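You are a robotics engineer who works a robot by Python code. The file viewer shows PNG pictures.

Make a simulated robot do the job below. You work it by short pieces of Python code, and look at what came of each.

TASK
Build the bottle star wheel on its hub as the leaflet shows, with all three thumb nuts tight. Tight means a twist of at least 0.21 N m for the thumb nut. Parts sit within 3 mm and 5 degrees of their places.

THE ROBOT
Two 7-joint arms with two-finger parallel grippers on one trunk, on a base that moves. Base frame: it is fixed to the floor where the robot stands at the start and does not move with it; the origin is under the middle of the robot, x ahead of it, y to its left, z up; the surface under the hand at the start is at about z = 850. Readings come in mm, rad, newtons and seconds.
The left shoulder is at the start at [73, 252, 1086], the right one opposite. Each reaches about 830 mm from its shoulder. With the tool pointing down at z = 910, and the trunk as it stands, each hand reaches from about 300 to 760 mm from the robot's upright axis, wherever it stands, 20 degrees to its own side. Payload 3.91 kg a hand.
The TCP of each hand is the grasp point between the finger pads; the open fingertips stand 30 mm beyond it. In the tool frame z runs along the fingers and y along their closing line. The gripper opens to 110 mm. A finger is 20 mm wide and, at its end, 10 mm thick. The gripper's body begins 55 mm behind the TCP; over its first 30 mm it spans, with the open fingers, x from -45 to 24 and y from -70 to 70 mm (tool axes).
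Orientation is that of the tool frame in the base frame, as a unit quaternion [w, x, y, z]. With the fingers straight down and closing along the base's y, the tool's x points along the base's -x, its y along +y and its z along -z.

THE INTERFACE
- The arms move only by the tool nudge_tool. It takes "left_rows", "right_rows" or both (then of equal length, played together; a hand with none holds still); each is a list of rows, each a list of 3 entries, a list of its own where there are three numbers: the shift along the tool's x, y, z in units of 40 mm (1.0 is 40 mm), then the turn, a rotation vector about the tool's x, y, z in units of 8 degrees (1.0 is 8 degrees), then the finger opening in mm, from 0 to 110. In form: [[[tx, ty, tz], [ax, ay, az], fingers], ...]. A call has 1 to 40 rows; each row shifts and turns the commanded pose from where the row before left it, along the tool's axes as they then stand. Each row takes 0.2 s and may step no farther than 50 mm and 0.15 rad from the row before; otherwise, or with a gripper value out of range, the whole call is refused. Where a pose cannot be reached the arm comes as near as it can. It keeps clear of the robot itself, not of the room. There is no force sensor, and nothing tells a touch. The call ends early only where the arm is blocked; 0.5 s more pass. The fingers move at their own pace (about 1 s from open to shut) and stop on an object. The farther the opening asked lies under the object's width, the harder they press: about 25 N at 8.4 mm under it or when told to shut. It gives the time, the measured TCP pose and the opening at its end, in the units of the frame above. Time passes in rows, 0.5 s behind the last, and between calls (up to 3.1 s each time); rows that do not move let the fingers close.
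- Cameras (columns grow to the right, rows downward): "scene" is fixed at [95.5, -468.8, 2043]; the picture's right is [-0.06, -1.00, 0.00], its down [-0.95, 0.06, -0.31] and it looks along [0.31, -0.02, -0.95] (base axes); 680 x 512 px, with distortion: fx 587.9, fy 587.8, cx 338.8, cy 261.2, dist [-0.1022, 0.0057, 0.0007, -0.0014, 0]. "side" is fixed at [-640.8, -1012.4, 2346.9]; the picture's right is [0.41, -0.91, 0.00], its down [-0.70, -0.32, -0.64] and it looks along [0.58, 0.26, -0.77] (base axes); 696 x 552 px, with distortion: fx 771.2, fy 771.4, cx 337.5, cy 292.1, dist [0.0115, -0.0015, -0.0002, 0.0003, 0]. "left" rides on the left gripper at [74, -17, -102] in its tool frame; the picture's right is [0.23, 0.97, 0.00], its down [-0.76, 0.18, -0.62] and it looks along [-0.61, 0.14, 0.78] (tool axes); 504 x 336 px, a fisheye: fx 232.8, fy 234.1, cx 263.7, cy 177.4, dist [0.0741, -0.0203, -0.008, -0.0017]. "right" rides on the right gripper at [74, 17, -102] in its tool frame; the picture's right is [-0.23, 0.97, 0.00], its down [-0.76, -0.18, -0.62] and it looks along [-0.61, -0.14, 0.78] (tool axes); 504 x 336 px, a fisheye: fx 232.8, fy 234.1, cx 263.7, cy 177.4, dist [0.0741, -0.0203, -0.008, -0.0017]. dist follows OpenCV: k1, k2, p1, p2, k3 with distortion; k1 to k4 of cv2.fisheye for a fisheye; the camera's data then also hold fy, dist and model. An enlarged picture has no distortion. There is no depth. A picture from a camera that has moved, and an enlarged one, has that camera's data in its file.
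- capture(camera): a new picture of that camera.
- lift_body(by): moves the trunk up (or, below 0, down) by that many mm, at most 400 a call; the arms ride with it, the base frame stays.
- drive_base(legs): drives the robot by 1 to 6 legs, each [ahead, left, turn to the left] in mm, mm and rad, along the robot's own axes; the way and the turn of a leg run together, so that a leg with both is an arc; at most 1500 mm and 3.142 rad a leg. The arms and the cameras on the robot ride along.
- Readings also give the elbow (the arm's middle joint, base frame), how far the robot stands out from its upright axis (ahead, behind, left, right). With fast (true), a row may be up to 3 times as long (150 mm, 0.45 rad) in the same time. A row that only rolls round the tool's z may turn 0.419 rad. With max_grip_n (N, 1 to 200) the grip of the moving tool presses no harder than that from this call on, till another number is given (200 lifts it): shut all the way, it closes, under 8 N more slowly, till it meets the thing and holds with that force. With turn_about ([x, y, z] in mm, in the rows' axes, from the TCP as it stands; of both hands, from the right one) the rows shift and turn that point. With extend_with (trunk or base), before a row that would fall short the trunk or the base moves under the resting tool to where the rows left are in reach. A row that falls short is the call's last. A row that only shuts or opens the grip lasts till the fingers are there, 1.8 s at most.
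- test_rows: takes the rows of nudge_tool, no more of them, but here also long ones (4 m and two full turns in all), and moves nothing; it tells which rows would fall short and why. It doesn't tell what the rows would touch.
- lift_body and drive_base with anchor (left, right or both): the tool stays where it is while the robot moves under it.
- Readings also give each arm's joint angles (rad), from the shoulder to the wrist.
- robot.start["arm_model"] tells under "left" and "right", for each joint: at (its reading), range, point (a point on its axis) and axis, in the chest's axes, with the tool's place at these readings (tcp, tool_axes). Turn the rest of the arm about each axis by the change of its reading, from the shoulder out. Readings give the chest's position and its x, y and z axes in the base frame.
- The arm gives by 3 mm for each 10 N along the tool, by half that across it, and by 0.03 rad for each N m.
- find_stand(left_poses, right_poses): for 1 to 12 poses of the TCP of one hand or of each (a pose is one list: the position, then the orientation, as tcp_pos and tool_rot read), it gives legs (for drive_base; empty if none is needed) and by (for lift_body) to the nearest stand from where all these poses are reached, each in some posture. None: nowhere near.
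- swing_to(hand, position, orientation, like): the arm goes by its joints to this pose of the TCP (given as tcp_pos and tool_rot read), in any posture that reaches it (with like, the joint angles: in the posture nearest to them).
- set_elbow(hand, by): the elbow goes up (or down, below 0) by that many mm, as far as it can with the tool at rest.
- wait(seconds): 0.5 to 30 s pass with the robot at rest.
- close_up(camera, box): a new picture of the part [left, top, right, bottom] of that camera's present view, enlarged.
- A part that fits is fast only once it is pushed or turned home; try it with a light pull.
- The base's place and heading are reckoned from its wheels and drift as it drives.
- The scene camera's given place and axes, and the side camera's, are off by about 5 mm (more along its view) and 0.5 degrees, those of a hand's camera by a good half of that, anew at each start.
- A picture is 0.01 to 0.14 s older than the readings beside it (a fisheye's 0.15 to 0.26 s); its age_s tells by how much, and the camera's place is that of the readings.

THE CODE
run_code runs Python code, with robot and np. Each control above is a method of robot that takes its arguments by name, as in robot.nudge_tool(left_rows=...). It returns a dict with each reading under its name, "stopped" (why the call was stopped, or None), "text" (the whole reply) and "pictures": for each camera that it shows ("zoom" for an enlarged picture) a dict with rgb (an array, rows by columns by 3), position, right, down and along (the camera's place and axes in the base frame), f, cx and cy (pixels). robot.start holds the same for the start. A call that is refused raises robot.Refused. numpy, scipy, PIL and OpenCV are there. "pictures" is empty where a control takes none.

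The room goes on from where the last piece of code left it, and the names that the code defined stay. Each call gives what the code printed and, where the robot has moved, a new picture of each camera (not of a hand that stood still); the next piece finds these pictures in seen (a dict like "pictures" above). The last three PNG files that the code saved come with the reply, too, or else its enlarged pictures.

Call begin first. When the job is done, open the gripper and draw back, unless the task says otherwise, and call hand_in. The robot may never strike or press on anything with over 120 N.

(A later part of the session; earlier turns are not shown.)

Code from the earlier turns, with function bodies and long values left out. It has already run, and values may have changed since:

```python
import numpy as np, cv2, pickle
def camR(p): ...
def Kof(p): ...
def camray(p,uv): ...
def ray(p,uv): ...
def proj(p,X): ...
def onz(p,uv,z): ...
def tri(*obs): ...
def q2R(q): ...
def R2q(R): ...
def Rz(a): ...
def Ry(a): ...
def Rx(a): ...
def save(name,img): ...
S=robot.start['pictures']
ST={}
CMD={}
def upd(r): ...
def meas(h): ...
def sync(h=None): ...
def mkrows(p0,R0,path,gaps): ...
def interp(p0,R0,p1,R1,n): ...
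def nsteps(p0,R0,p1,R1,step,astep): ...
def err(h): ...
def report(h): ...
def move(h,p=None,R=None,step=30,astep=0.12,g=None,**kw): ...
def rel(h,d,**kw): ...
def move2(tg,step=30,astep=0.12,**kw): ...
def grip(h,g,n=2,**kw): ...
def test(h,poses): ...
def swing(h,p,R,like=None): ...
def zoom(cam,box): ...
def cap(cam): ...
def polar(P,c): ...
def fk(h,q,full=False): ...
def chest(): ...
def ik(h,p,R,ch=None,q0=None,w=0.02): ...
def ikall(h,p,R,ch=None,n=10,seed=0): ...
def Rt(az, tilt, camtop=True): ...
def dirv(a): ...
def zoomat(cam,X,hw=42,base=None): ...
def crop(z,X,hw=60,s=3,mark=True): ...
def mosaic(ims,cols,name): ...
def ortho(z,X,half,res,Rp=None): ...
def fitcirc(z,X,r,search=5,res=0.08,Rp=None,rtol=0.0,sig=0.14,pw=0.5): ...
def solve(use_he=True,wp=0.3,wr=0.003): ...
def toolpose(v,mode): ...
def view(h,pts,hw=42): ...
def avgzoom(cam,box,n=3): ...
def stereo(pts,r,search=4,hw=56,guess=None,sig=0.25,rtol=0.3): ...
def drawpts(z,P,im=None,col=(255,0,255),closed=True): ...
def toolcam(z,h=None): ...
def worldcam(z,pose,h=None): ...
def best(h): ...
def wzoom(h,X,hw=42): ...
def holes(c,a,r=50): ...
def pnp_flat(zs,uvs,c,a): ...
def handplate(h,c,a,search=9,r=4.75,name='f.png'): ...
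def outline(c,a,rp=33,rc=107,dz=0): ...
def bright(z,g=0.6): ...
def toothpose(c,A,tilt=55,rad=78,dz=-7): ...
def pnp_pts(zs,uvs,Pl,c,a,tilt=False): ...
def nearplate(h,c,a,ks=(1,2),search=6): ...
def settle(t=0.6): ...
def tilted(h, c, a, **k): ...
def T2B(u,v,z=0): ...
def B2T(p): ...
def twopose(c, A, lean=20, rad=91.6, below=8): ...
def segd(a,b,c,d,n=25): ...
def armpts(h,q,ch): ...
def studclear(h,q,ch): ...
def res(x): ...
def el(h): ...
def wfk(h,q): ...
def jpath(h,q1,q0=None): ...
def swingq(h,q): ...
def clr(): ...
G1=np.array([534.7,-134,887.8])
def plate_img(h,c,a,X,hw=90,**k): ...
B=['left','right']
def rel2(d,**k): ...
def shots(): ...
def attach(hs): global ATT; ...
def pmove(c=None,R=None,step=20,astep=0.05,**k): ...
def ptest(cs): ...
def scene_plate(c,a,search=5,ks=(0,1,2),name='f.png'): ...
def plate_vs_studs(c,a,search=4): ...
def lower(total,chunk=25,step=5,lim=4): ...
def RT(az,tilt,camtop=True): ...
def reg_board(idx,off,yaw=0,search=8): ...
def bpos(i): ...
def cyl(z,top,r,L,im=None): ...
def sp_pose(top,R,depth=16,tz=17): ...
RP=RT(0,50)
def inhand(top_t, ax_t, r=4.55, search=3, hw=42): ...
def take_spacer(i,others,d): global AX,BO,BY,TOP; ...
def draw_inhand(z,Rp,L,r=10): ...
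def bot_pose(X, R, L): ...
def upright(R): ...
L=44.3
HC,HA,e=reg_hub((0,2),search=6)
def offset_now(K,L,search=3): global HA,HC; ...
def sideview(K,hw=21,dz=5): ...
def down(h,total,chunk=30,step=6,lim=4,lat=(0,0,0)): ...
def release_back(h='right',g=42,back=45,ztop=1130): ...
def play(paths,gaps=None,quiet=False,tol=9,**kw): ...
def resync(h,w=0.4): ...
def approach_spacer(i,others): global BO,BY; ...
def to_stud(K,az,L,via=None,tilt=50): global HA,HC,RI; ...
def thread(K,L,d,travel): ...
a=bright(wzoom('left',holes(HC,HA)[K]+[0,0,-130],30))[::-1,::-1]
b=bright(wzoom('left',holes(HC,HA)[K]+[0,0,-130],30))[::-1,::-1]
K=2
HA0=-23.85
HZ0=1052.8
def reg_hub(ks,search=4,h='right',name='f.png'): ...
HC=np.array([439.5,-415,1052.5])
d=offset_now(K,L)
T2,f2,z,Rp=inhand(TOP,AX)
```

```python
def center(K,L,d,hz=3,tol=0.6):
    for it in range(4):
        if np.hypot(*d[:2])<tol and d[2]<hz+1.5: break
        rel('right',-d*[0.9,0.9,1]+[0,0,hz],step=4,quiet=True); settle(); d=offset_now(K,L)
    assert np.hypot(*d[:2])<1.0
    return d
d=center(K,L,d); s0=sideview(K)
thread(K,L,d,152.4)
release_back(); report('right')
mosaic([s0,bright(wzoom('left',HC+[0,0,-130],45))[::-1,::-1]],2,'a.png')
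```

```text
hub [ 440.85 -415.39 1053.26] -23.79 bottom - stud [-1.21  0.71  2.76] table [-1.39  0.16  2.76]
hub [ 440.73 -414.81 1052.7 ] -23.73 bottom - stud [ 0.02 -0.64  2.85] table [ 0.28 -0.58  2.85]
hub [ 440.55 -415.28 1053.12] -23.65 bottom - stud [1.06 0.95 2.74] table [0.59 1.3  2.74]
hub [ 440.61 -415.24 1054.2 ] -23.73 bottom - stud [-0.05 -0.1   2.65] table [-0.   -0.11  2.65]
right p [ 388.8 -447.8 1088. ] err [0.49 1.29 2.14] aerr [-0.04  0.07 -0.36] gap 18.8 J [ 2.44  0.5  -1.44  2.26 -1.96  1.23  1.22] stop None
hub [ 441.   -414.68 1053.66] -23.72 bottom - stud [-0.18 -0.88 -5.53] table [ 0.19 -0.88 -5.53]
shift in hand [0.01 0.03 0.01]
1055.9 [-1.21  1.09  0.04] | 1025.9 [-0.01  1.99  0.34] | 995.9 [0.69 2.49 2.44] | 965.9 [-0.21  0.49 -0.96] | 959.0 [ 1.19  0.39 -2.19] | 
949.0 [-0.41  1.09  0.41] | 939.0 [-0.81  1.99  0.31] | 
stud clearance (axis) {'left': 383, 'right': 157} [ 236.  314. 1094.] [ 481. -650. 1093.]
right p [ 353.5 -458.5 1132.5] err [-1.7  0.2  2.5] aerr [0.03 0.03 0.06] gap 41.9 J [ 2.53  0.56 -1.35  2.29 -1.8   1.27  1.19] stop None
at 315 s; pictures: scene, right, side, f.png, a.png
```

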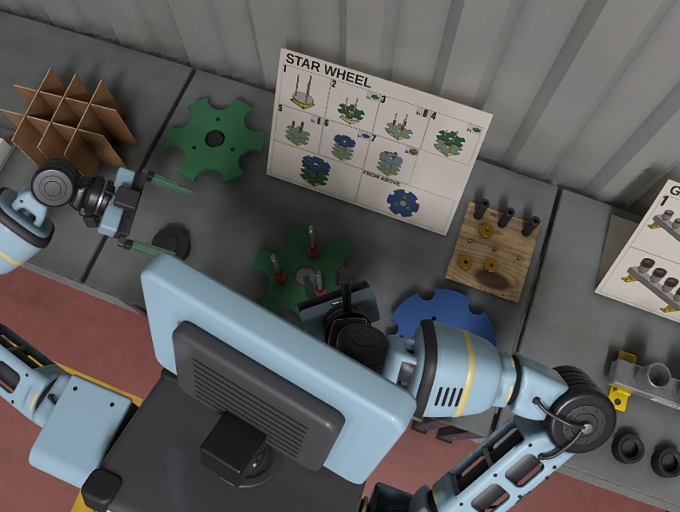

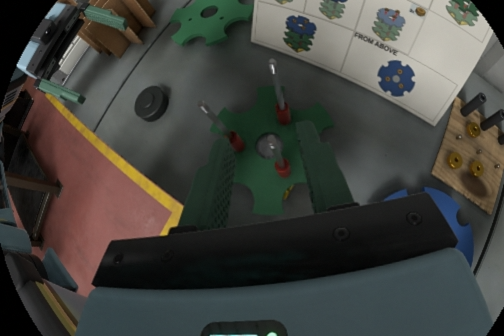

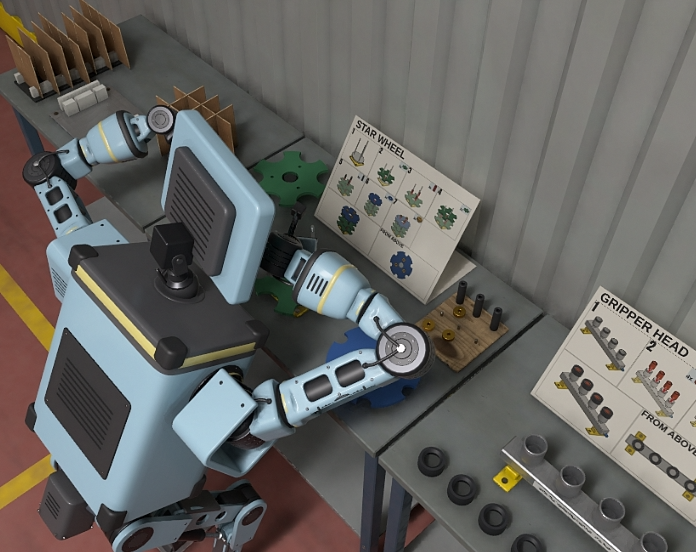

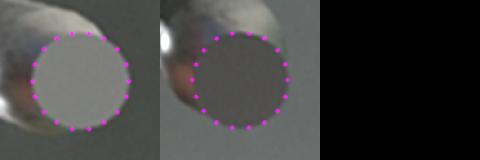

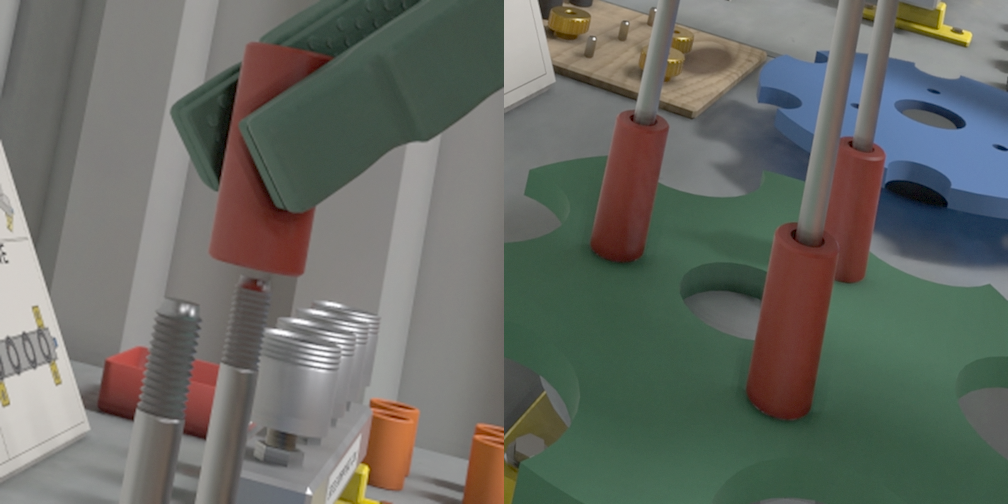

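```python
move('right',T2B(600,-480,1130),RT(20,50),quiet=True)
G2=np.array([776.0,-232.0,894.15])+[0,6.3,-6]; G2A=-6.75
def holepose(c,A,rad=48,depth=5.3):
    # closing line along azimuth A; camera to the side A-90
    R=Rt(A+90,0,False); return np.array(c)+rad*dirv(A)+[0,0,30-depth],R
p,R=holepose(G2,G2A+180); print(B2T(p),B2T(R[:,0]))
way=[(T2B(600,60,1100),R),(p+[0,0,150],R),(p+[0,0,50],R)]
t=test('left',way+[(p,R),(p+[0,0,40],R),holepose(G1+[0,0,40],-24+180),holepose(G1,-24+180)])
```

```text
[755.2   92.57 912.85] [-0.29  0.96 -0.  ]
every row is in reach
at 317 s; pictures: scene, right, side
```

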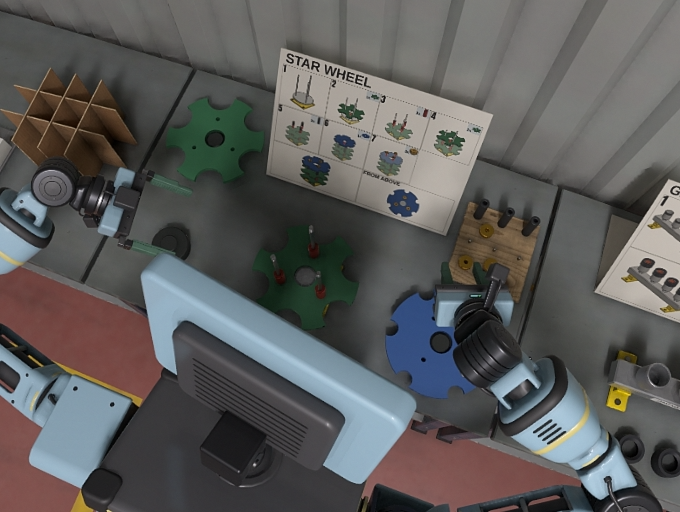

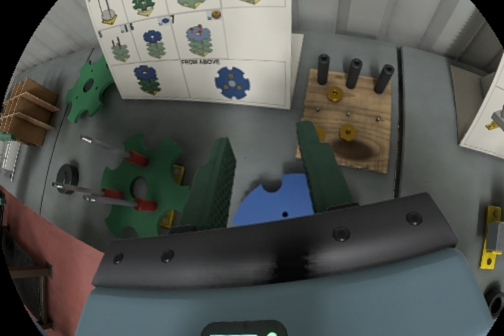

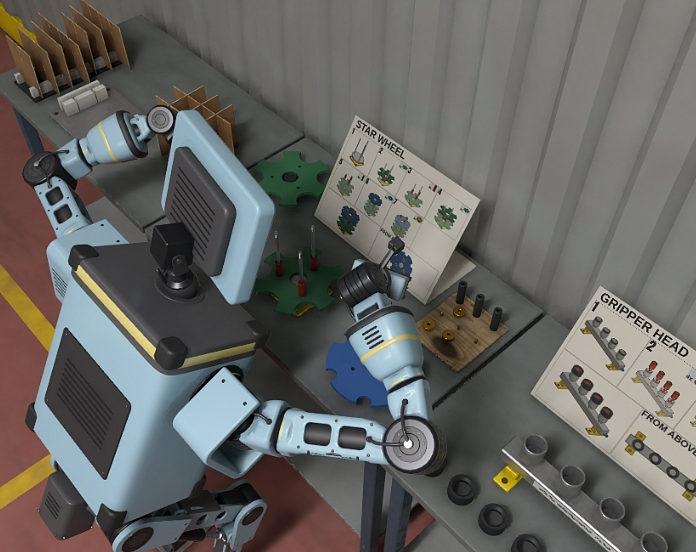

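```python
sync('left')
move('left',*way[0],g=66); print(el('left'))
move('left',*way[1]); print(el('left'))
move('left',*way[2],step=20); print(el('left')); settle(); resync('left')
c,a,e=handplate('left',G2,G2A,search=7); print(c,a,e)
```

```text
left p [ 572.8 -186.7 1101.2] err [-0.39  0.53  1.2 ] aerr [ 0.49 -0.03 -0.14] gap 66.3 J [ 2.5   0.94 -1.48  1.65  1.84 -1.96 -0.5 ] stop None
[ 381.  238. 1167.]
left p [ 728.8 -219.  1057.8] err [ 0.47  1.06 -5.05] aerr [ 0.18  0.31 -0.14] gap 66.3 J [ 2.37  0.56 -1.57  0.81  1.64 -1.84 -1.02] stop None
[ 461.  138. 1166.]
left p [ 727.  -220.8  962.1] err [-1.33 -0.74 -0.75] aerr [0.01 0.16 0.1 ] gap 66.3 J [ 2.24  0.65 -1.61  0.98  1.64 -1.67 -0.94] stop None
[ 454.  163. 1124.]
[ 776.09 -223.63  888.61] -6.849394941491484 0.015946037268442126
at 323 s; pictures: scene, left, side, f.png
```

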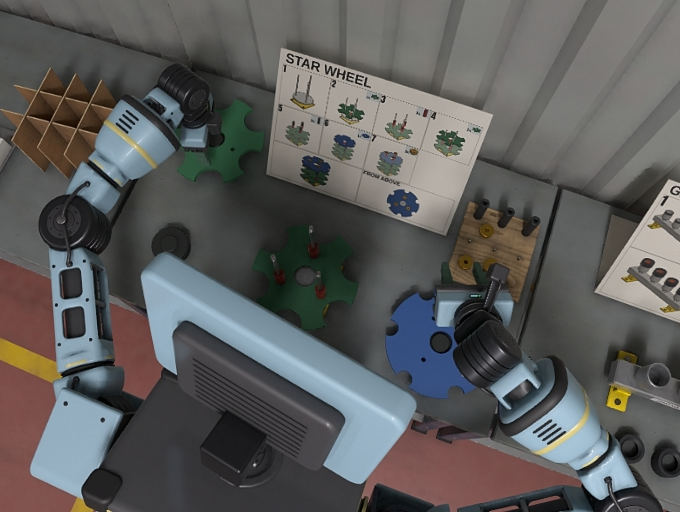

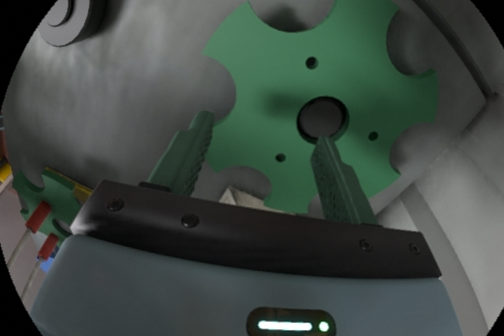

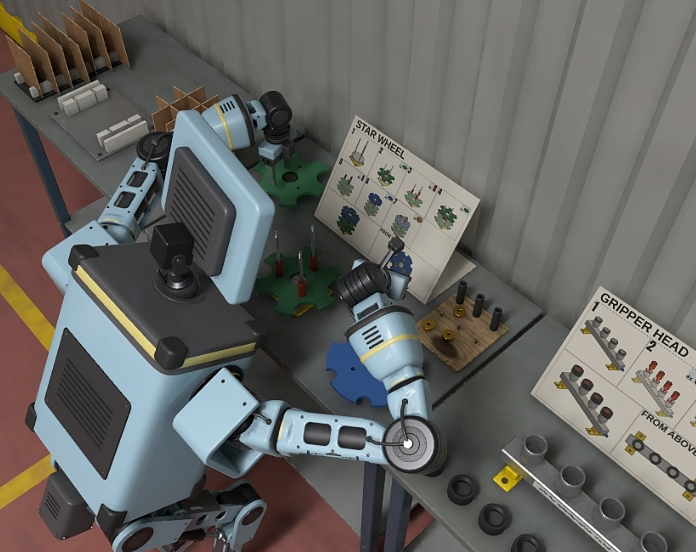

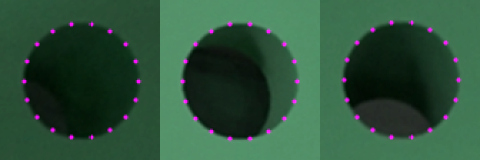

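```python
G2,G2A=c,a
def twoholes(h,c,a,ks=(1,2),search=4):
    P=holes(c,a)[list(ks)]; zs=[wzoom(h,X) for X in P]; fs=[fitcirc(z,X,4.78,search=search,res=0.12,rtol=0.3) for z,X in zip(zs,P)]
    mosaic([f['vis'] for f in fs],3,'f.png')
    x,e=pnp_pts(zs,[f['uv'] for f in fs],[50*dirv(120*k) for k in ks],c,a); return x[:3],x[3]
p,R=holepose(G2,G2A+180); move('left',p+[0,0,10],R,step=10); settle()
G2,G2A=twoholes('left',G2,G2A); d=holepose(G2,G2A+180)[0]-best('left')[0]; print(G2,G2A,d)
rel('left',d,step=2.5); settle()
G2,G2A=twoholes('left',G2,G2A); d=holepose(G2,G2A+180)[0]-best('left')[0]; print(G2,G2A,d)
save('a.png',bright(zoom('left',[170,40,380,250])))
```

```text
left p [ 728.6 -217.3  921.1] err [ 0.17  0.61 -2.21] aerr [0.01 0.16 0.2 ] gap 66.3 J [ 2.2   0.66 -1.68  0.99  1.66 -1.57 -0.94] stop None
[ 774.76 -224.6   888.04] -6.941532043297865 [-1.35 -1.2  -9.47]
left p [ 726.7 -218.3  913.4] err [-0.38  0.81 -0.44] aerr [ 0.08 -0.09  0.12] gap 66.7 J [ 2.18  0.67 -1.67  1.02  1.65 -1.55 -0.93] stop None
[ 775.96 -225.37  887.44] -7.01361863209262 [ 1.43 -0.81 -1.48]
at 327 s; pictures: scene, left, side, f.png, a.png
```

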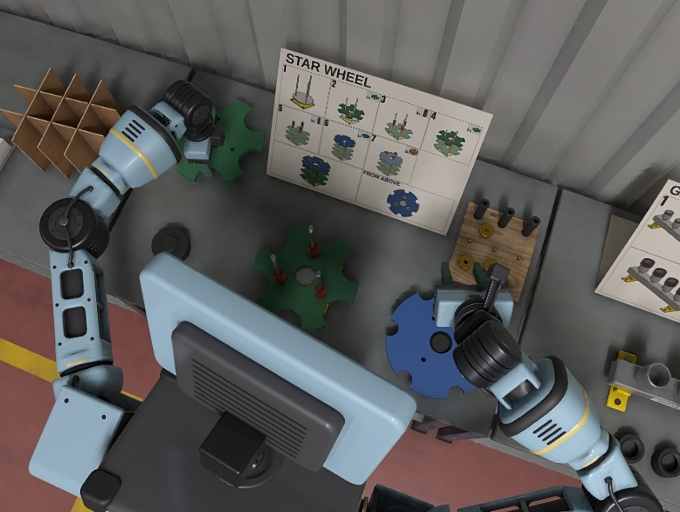

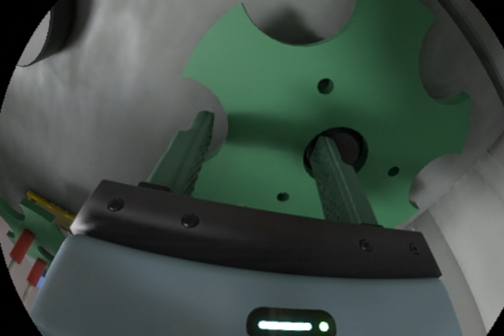

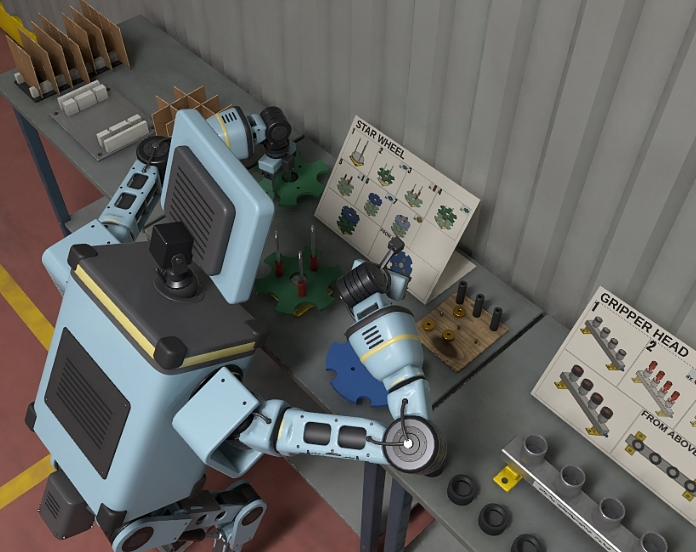

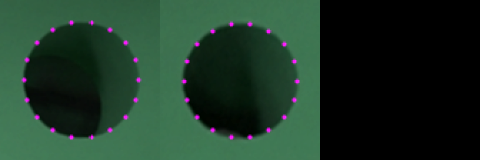

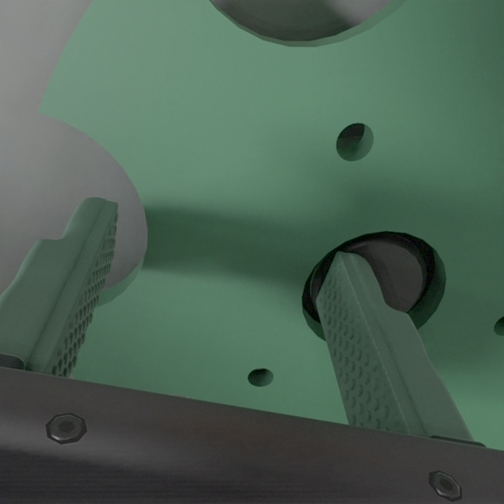

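```python
rel('left',d+[0,0,-0.4],step=2.5); settle()
G2,G2A=twoholes('left',G2,G2A); d=holepose(G2,G2A+180)[0]-best('left')[0]; print(G2,G2A,d)
grip('left',60,quiet=True); grip('left',0,n=3); settle()
G2,G2A=twoholes('left',G2,G2A); print(G2,G2A, holepose(G2,G2A+180)[0]-best('left')[0])
PL=[G2-best('left')[0]+CMD['left'][0],Rz(G2A)]; attach(['left'])
a=bright(zoom('left',[170,40,380,250]))
pmove(PL[0]+[0,0,15],step=3); settle(3)
c,a2=twoholes('left',PL[0],G2A); print(c-best('left')[0]+CMD['left'][0]-PL[0],a2)
mosaic([a,bright(zoom('left',[170,40,380,250]))],2,'a.png')
```

```text
left p [ 726.9 -218.4  913.3] err [-1.61  1.51  1.34] aerr [ 0.06 -0.41  0.2 ] gap 65.8 J [ 2.18  0.67 -1.67  1.01  1.65 -1.55 -0.93] stop None
[ 776.44 -225.76  886.59] -7.027575136107163 [ 1.05 -0.68 -1.34]
left p [ 729.  -218.6  912.7] err [0.49 1.31 0.74] aerr [-0.12 -0.72  0.2 ] gap 53.8 J [ 2.18  0.67 -1.67  1.01  1.64 -1.55 -0.93] stop None
[ 777.35 -225.56  886.45] -7.072910785088507 [ 0.96 -0.39 -1.18]
left p [ 727.3 -218.9  925.6] err [-1.21  1.01 -1.36] aerr [-0.08  0.09  0.04] gap 53.8 J [ 2.19  0.67 -1.66  1.01  1.65 -1.58 -0.93] stop None
[-0.26 -0.04 -0.17] -7.1745849843785425
at 335 s; pictures: scene, left, side, f.png, a.png
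```

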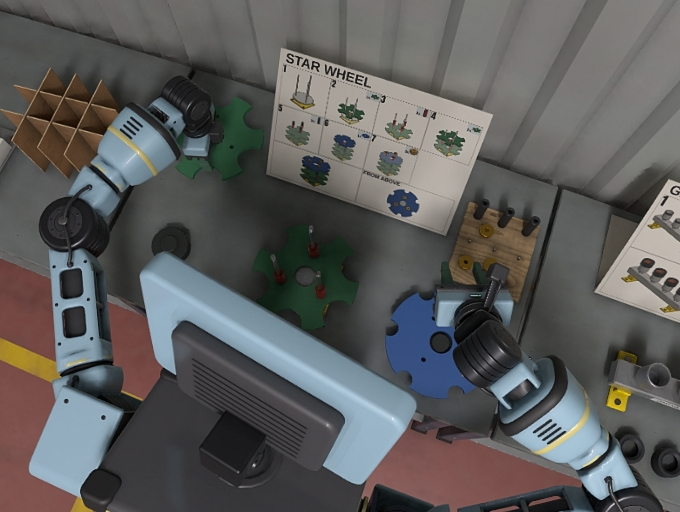

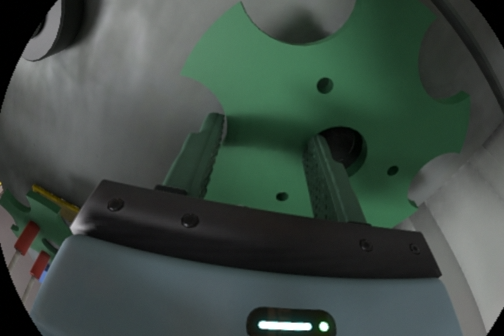

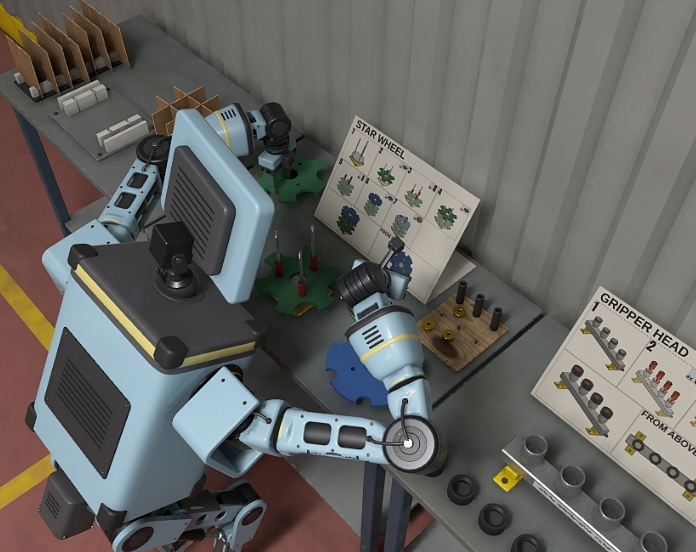

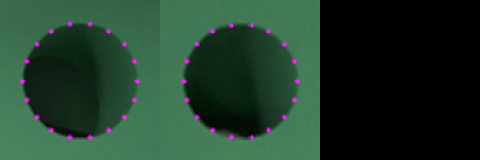

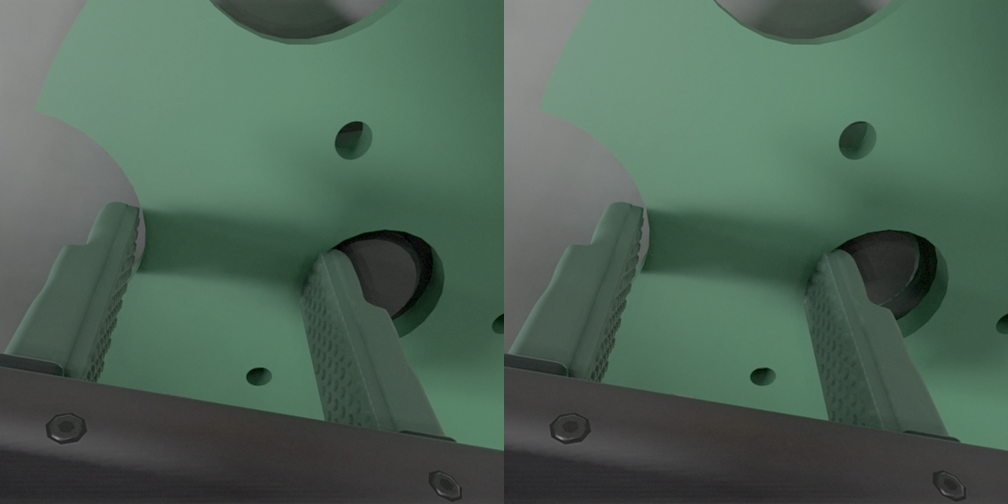

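```python
PKA=np.array([534.2,-130.0,0])
pmove(PL[0]+[0,0,5],step=3,quiet=True)
pmove(PKA+[0,0,PL[0][2]],Rz(-24),step=10,astep=0.02); settle()
pmove(PL[0]-[0,0,10],step=3); settle()
c,a2=twoholes('left',PL[0],-24); print(c,a2)
z=wzoom('left',c,42); bz=888.3-5.0
im=drawpts(z,[PKA+[0,0,bz]+18.4*dirv(t) for t in range(0,360,15)],bright(z,0.4))
zs=zoomat('scene',PKA+[0,-7,895],56,S['scene'])
mosaic([im,bright(zs)],2,'a.png')
```

```text
left p [ 490.2 -108.3  930.8] err [ 0.65  1.52 -1.16] aerr [ 0.13  0.22 -0.05] gap 53.8 J [ 2.18  1.38 -1.55  2.22  1.64 -1.64 -0.73] stop None
left p [ 489.4 -107.2  920. ] err [-0.15  2.62 -1.96] aerr [ 0.06 -0.1   0.11] gap 53.8 J [ 2.16  1.39 -1.56  2.23  1.62 -1.62 -0.73] stop None
[ 534.03 -128.66  894.93] -24.128077270641274
at 343 s; pictures: scene, left, side, f.png, a.png
```

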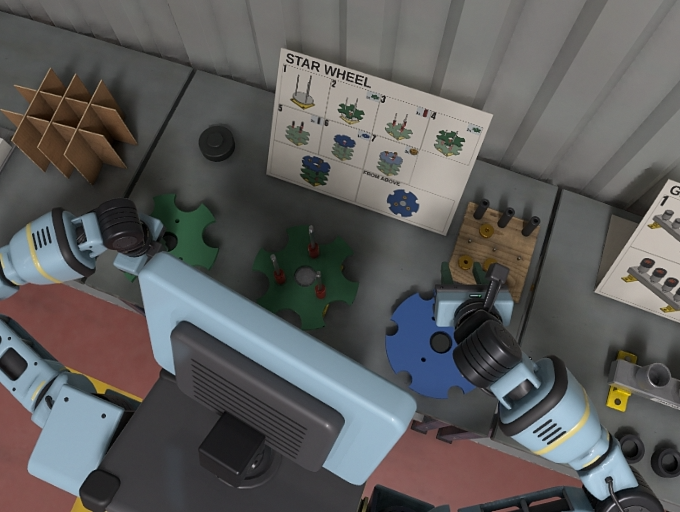

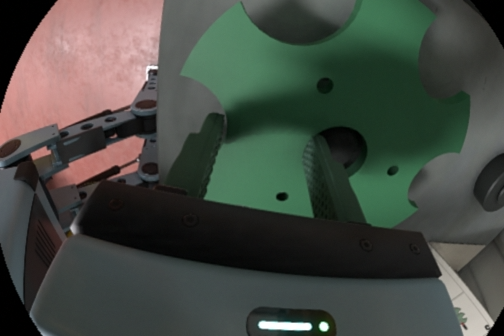

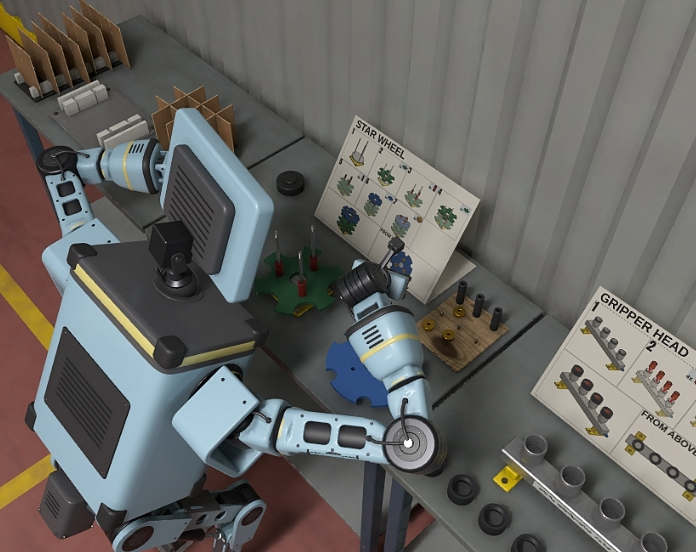

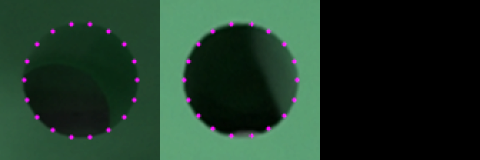

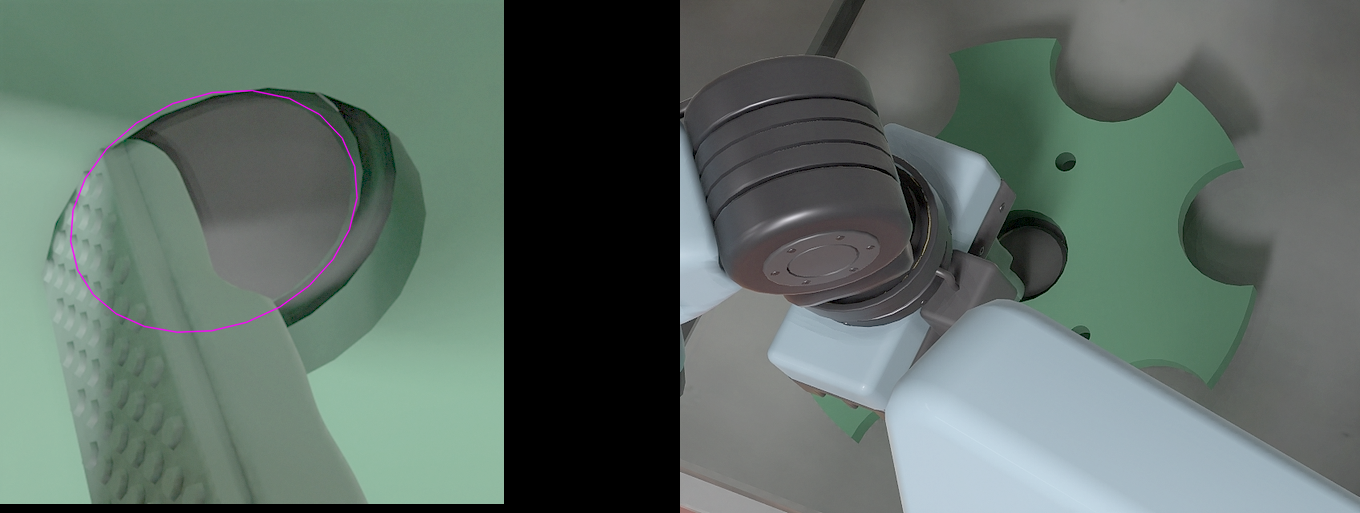

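```python
pmove(PL[0]+[0,-1,-7],step=1.5); settle()
c,a2=twoholes('left',PL[0],-24); print(c,a2)
grip('left',62,n=3,quiet=True); rel('left',[0,0,12],step=4,quiet=True); rel('left',[0,0,45],step=15); settle()
G1,G1A,e=handplate('left',c,a2,search=4); print(G1,G1A,e)
pL,RL=twopose(G1,G1A+90); pR,RR=twopose(G1,G1A+210)
test('left',[(CMD['left'][0]+[0,0,170],RL)])
print(jpath('right',[2.45,0.85,-1.25,1.9,1.85,-1.75,0.55]))
```

```text
left p [ 489.5 -109.   915.6] err [-0.05  1.82  0.64] aerr [ 0.13 -0.19  0.2 ] gap 53.8 J [ 2.15  1.39 -1.57  2.23  1.6  -1.6  -0.72] stop None
[ 534.04 -130.18  889.05] -24.160955368557584
left p [ 487.8 -109.8  971.5] err [-1.75  1.02 -0.46] aerr [ 0.13 -0.19  0.2 ] gap 61.8 J [ 2.23  1.37 -1.47  2.21  1.73 -1.74 -0.71] stop None
[ 534.61 -129.89  888.56] -24.123710675858074 0.05507224789318954
every row is in reach
[[ 600. -480. 1131.]
 [ 522. -343. 1237.]
 [ 591. -379. 1374.]
 [ 684. -450. 1283.]
 [ 568. -474. 1149.]]
at 349 s; pictures: scene, left, side, f.png
```

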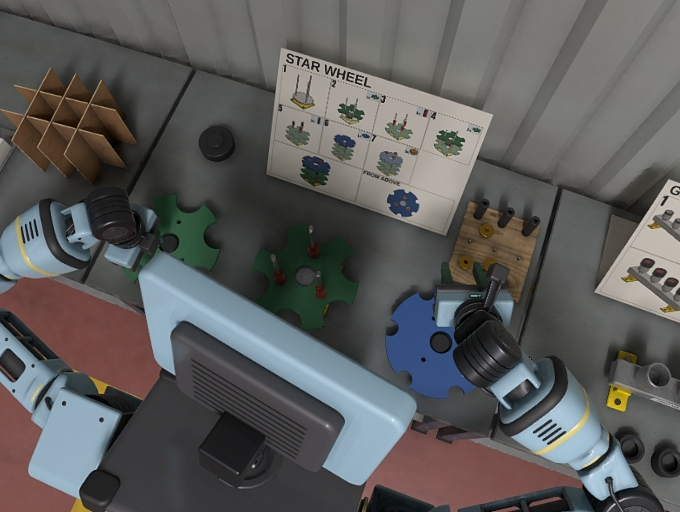

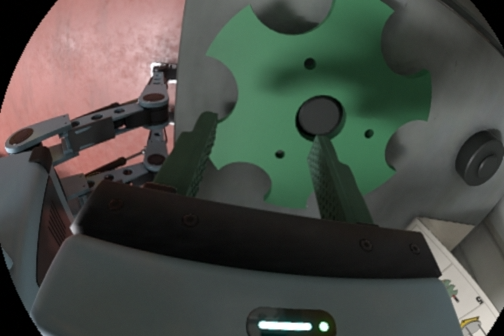

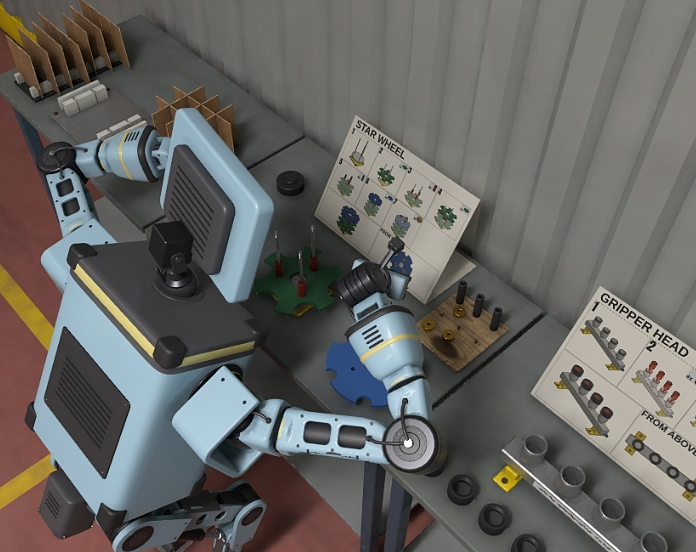

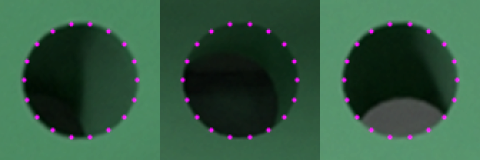

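```python
rel('left',[0,0,100],quiet=True); move('left',T2B(580,60,1130),RL,g=64)
move('right',T2B(600,-520,1150),RT(30,20),g=64,quiet=True)
def roll(h,deg,dz=0,step=20,**k):
    p,R=CMD[h]; n=int(np.ceil(abs(deg)/step))
    return play({h:[(p+np.array([0,0,dz*j/n]),R@Rz(deg*j/n)) for j in range(1,n+1)]},**k)
roll('right',-180,step=15); print(np.abs(CMD['right'][1]-RR).max(), el('right'))
r=upd(robot.drive_base(legs=[[-70,247,0]])); sync(); print(B2T(np.r_[ST['robot x, y, heading'][:2],0]),ST['robot x, y, heading'],r['stopped'])
print(B2T(CMD['left'][0]),B2T(CMD['right'][0]))
test('right',[(T2B(470,-220,1140),RR),(pR+[0,0,230],RR),(pR,RR)])
```

```text
left p [ 555.3 -177.  1127.1] err [ 0.41  2.16 -2.9 ] aerr [-0.12  0.19 -0.36] gap 64.1 J [ 2.37  1.07 -1.29  1.64  2.05 -1.85 -0.82] stop None
right p [ 340.6 -716.7 1148.1] err [ 1.47  1.21 -1.9 ] aerr [-0.17  0.03  0.06] gap 63.8 J [ 2.43  0.9  -1.23  1.81 -1.37  1.77 -2.7 ] stop None
0.005618464940667464 [ 385. -764. 1169.]
[ 31.95 -16.18   0.  ] [22.7, -27.7, -0.412] None
[ 506.48  315.19 1127.7 ] [ 530.25 -266.04 1148.2 ]
every row is in reach
at 359 s; pictures: scene, right, left, side
```

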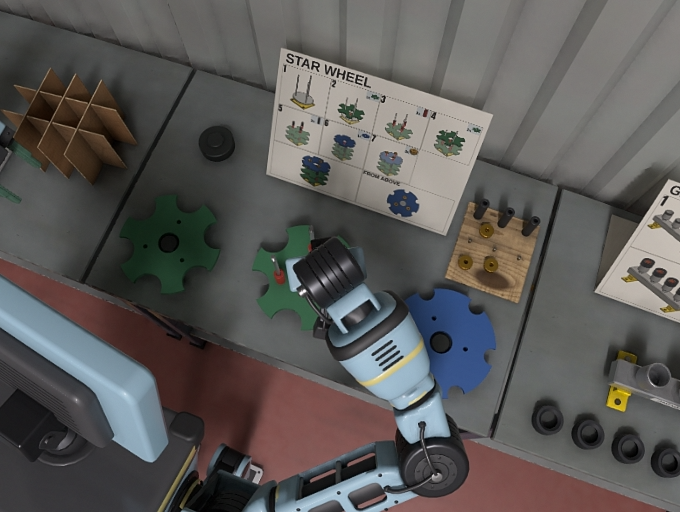

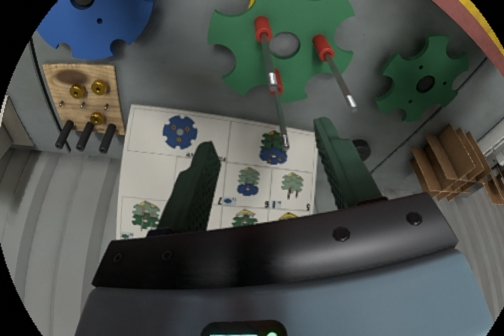

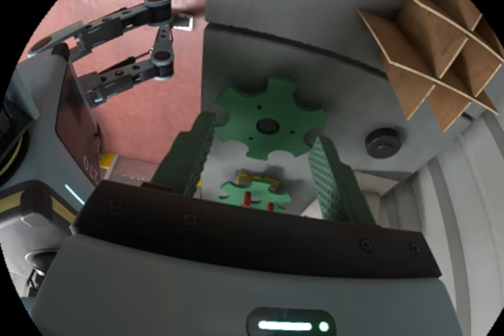

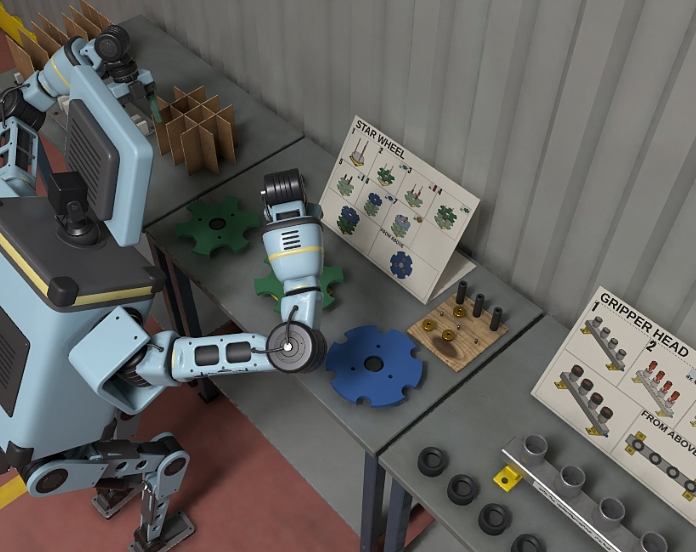

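```python
move('right',T2B(480,-220,1145),RR,quiet=True); settle(); resync('right',0.5)
move('right',pR+[0,0,230],RR,quiet=True); settle(); resync('right'); clr()
move('left',pL+[0,0,200],RL,quiet=True); settle(); resync('left',0.5)
move2({'left':(pL+[0,0,130],RL),'right':(pR+[0,0,130],RR)},quiet=True); clr()
move2({'left':(pL+[0,0,60],RL),'right':(pR+[0,0,60],RR)},step=20); clr(); settle(); resync('left'); resync('right')
cl,al,e=handplate('left',G1,G1A,search=8,name='leftf.png'); print(cl,al,e)
cr,ar=twoholes('right',cl,al,ks=(0,2),search=4); print(cr,ar)
```

```text
stud clearance (axis) {'left': 598, 'right': 226} [ 278.  516. 1149.] [ 407. -282. 1222.]
stud clearance (axis) {'left': 447, 'right': 182} [ 334.  474. 1121.] [ 422. -293. 1181.]
left p [573.5 -42.7 960.1] err [-0.85 -1.56  1.53] aerr [ 0.38  0.14 -0.03] gap 64.1 J [ 2.09  0.89 -1.41  1.8   1.81 -1.45 -0.67] stop None
right p [ 437.3 -139.4  960.4] err [-0.58  0.45  1.83] aerr [ 0.24  0.07 -0.01] gap 63.8 J [ 2.27  0.16 -1.58  1.93 -1.74  1.42 -1.86] stop None
stud clearance (axis) {'left': 427, 'right': 151} [ 329.  479. 1094.] [ 431. -291. 1143.]
[ 531.61 -130.35  888.52] -24.390285133188105 0.06860765751321196
[ 534.55 -130.99  887.12] -24.362933207481973
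at 369 s; pictures: scene, right, left, side, leftf.png, f.png
```

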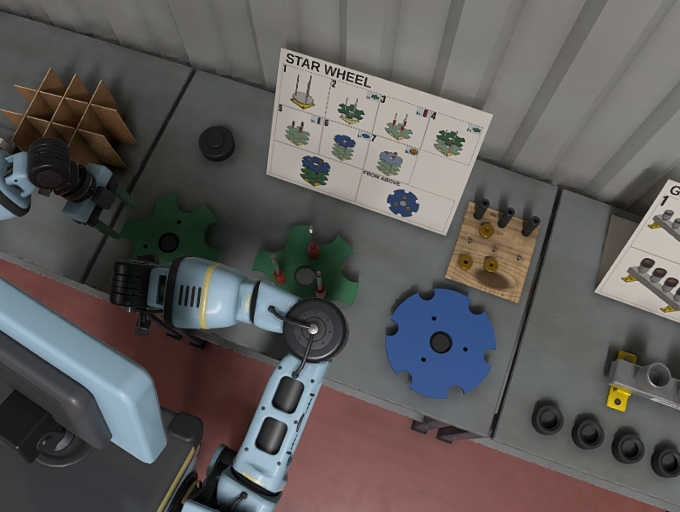

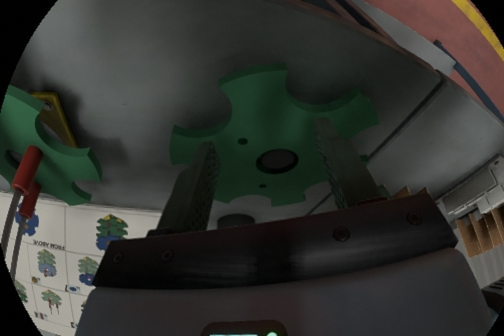

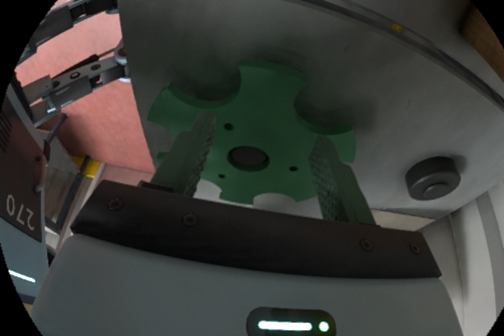

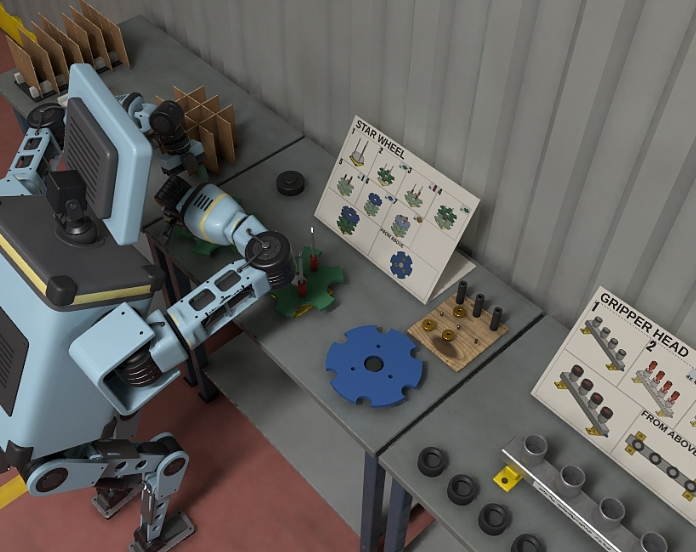

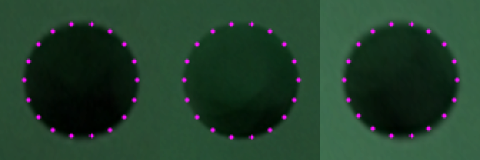

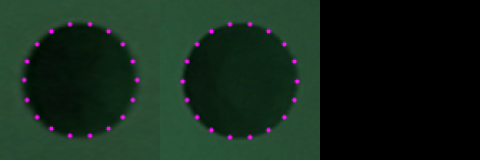

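```python
G1=(cl+cr)/2; G1A=(al+ar)/2
pL,RL=twopose((G1+cl)/2,G1A+90); pR,RR=twopose((G1+cr)/2,G1A+210)
move2({'left':(pL+[0,0,30],RL),'right':(pR+[0,0,30],RR)},step=15,quiet=True); clr()
move2({'left':(pL,RL),'right':(pR,RR)},step=6); clr()
grip(B,54,quiet=True); grip(B,0,n=3); settle()
a=shots(); PL=[G1.copy(),Rz(G1A)]; attach(B)
pmove(PL[0]+[0,0,20],step=4); settle(1.5); b=shots()
mosaic(a+b,2,'a.png')
```

```text
stud clearance (axis) {'left': 422, 'right': 138} [ 328.  479. 1077.] [ 435. -291. 1127.]
left p [573.3 -41.1 895.6] err [ 0.82  0.83 -2.57] aerr [-0.24  0.12 -0.18] gap 64.1 J [ 1.97  0.9  -1.44  1.81  1.72 -1.34 -0.7 ] stop None
right p [ 437.2 -141.7  898.8] err [ 0.16 -1.34  1.33] aerr [-0.26  0.04 -0.2 ] gap 63.8 J [ 2.18  0.15 -1.68  1.94 -1.88  1.37 -1.81] stop None
stud clearance (axis) {'left': 421, 'right': 128} [ 328.  483. 1063.] [ 435. -289. 1110.]
left p [573.1 -41.3 895.8] err [ 0.62  0.63 -2.37] aerr [-0.21 -0.13 -0.14] gap 49.1 J [ 1.97  0.91 -1.44  1.82  1.72 -1.34 -0.7 ] stop None
right p [ 437.3 -141.5  898.7] err [ 0.26 -1.14  1.23] aerr [-0.25 -0.07 -0.2 ] gap 48.4 J [ 2.18  0.15 -1.68  1.94 -1.88  1.36 -1.81] stop None
left p [572.8 -40.7 919. ] err [0.32 1.23 0.83] aerr [-0.29 -0.18 -0.03] gap 49.1 J [ 2.    0.91 -1.43  1.82  1.75 -1.37 -0.69] stop None
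right p [ 436.5 -140.5  917.8] err [-0.54 -0.14  0.33] aerr [0.11 0.04 0.34] gap 48.4 J [ 2.2   0.16 -1.65  1.94 -1.84  1.38 -1.83] stop None
at 376 s; pictures: scene, right, left, side, a.png
```

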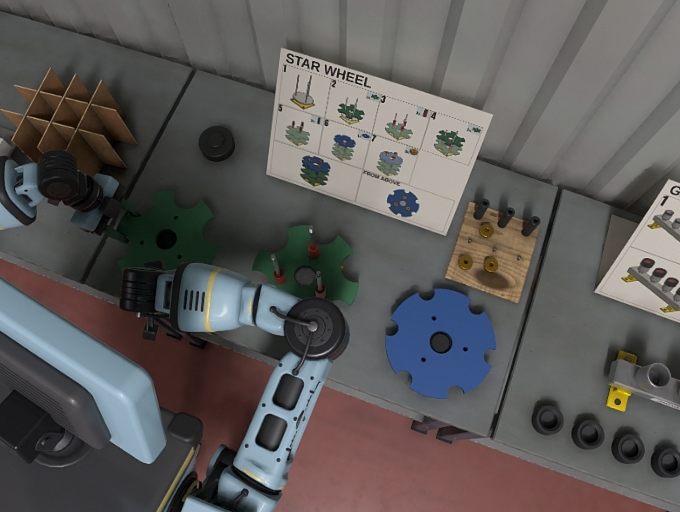

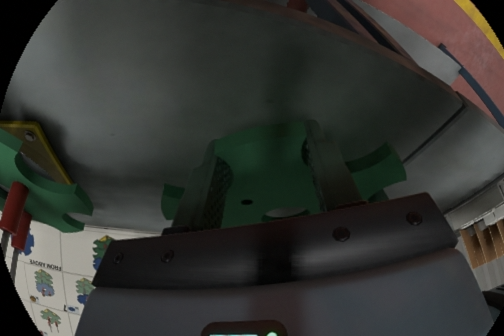

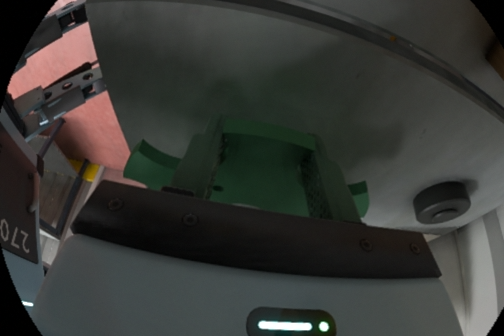

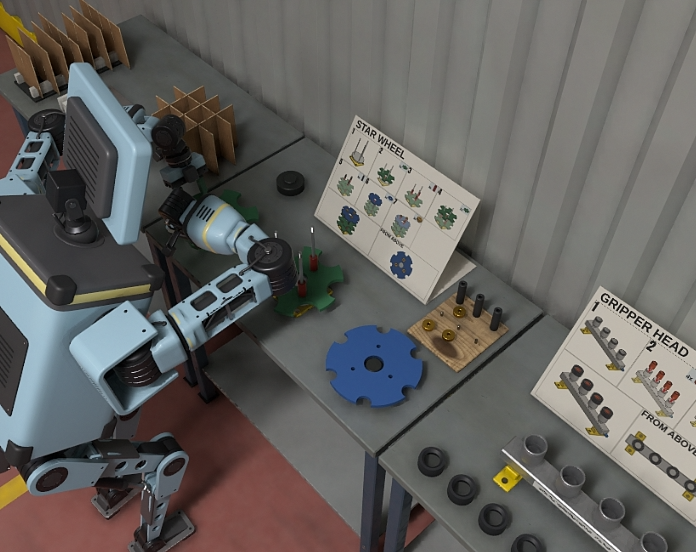

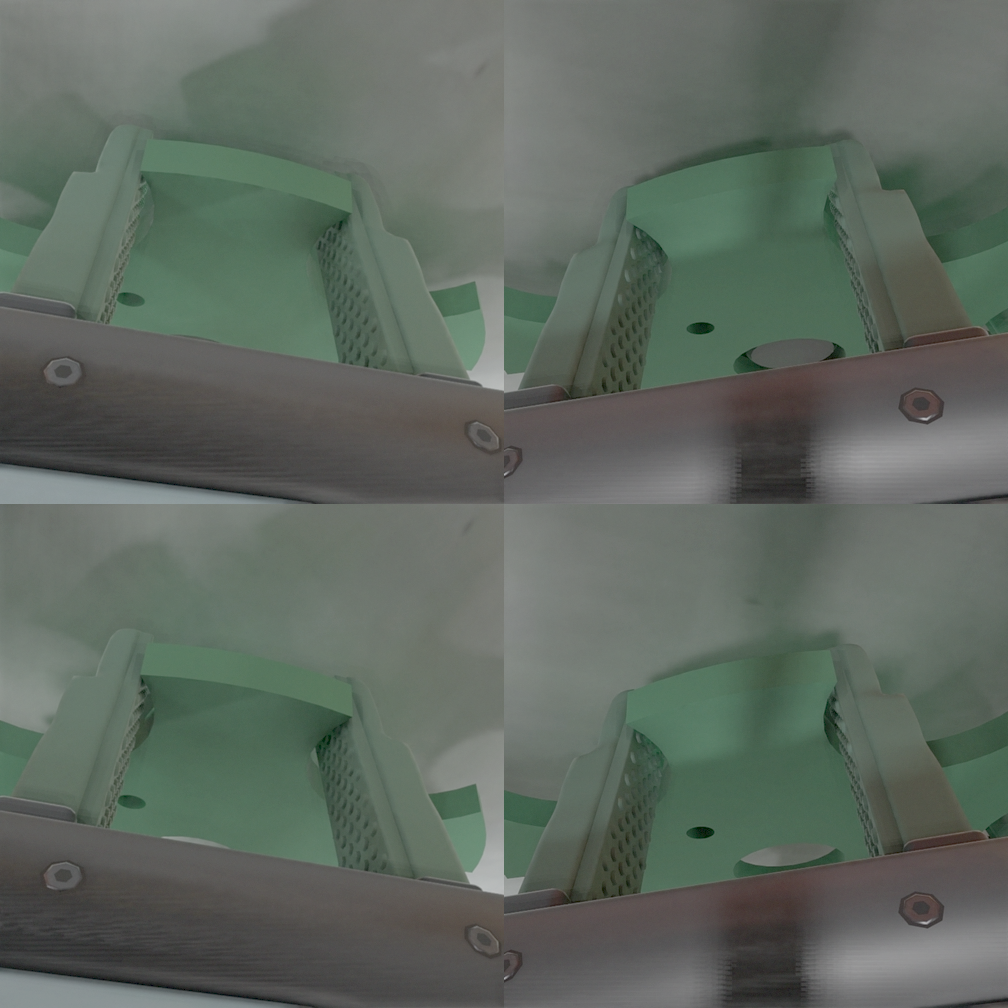

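```python
up=PL[0]*[1,1,0]+[0,0,1090]; ov=np.array([440.0,-415.5,1090])
ptest([(up,PL[1]),(ov,Rz(-24)),(ov-[0,0,140],Rz(-24))])
pmove(up,step=15,quiet=True); clr()
pmove(ov,Rz(-24),step=15); clr()
pmove(ov-[0,0,16],step=4); settle()
cc,d,da=plate_vs_studs(np.array([440.5,-421.8,1078.]),-23.9,search=5)
```

```text
every row is in reach
stud clearance (axis) {'left': 476, 'right': 215} [ 345.  457. 1151.] [ 410. -284. 1215.]
left p [ 479.9 -325.8 1099.7] err [ 1.08  0.71 -0.66] aerr [ 0.36  0.42 -0.04] gap 48.2 J [ 2.37  0.01 -1.36  1.09  1.87 -1.57 -0.41] stop None
right p [ 344.1 -424.6 1102. ] err [0.07 1.22 2.35] aerr [-0.29  0.15  0.23] gap 48.4 J [ 2.34  0.98 -1.21  2.06 -1.38  1.71 -2.53] stop None
stud clearance (axis) {'left': 258, 'right': 259} [ 420.  211. 1178.] [ 302. -527. 1144.]
left p [ 480.1 -326.9 1084.3] err [ 1.28 -0.39 -0.06] aerr [0.23 0.2  0.01] gap 48.2 J [ 2.37  0.02 -1.39  1.13  1.88 -1.53 -0.41] stop None
right p [ 343.8 -424.1 1086.2] err [-0.23  1.72  2.55] aerr [-0.24 -0.09  0.01] gap 48.3 J [ 2.35  1.01 -1.25  2.09 -1.4   1.66 -2.53] stop None
height 21.85 e 1.17 offsets [1.74 1.5  1.77 1.33 1.99 1.24] mean [1.83 1.36] yaw 0.13
at 386 s; pictures: scene, right, left, side, f.png
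```

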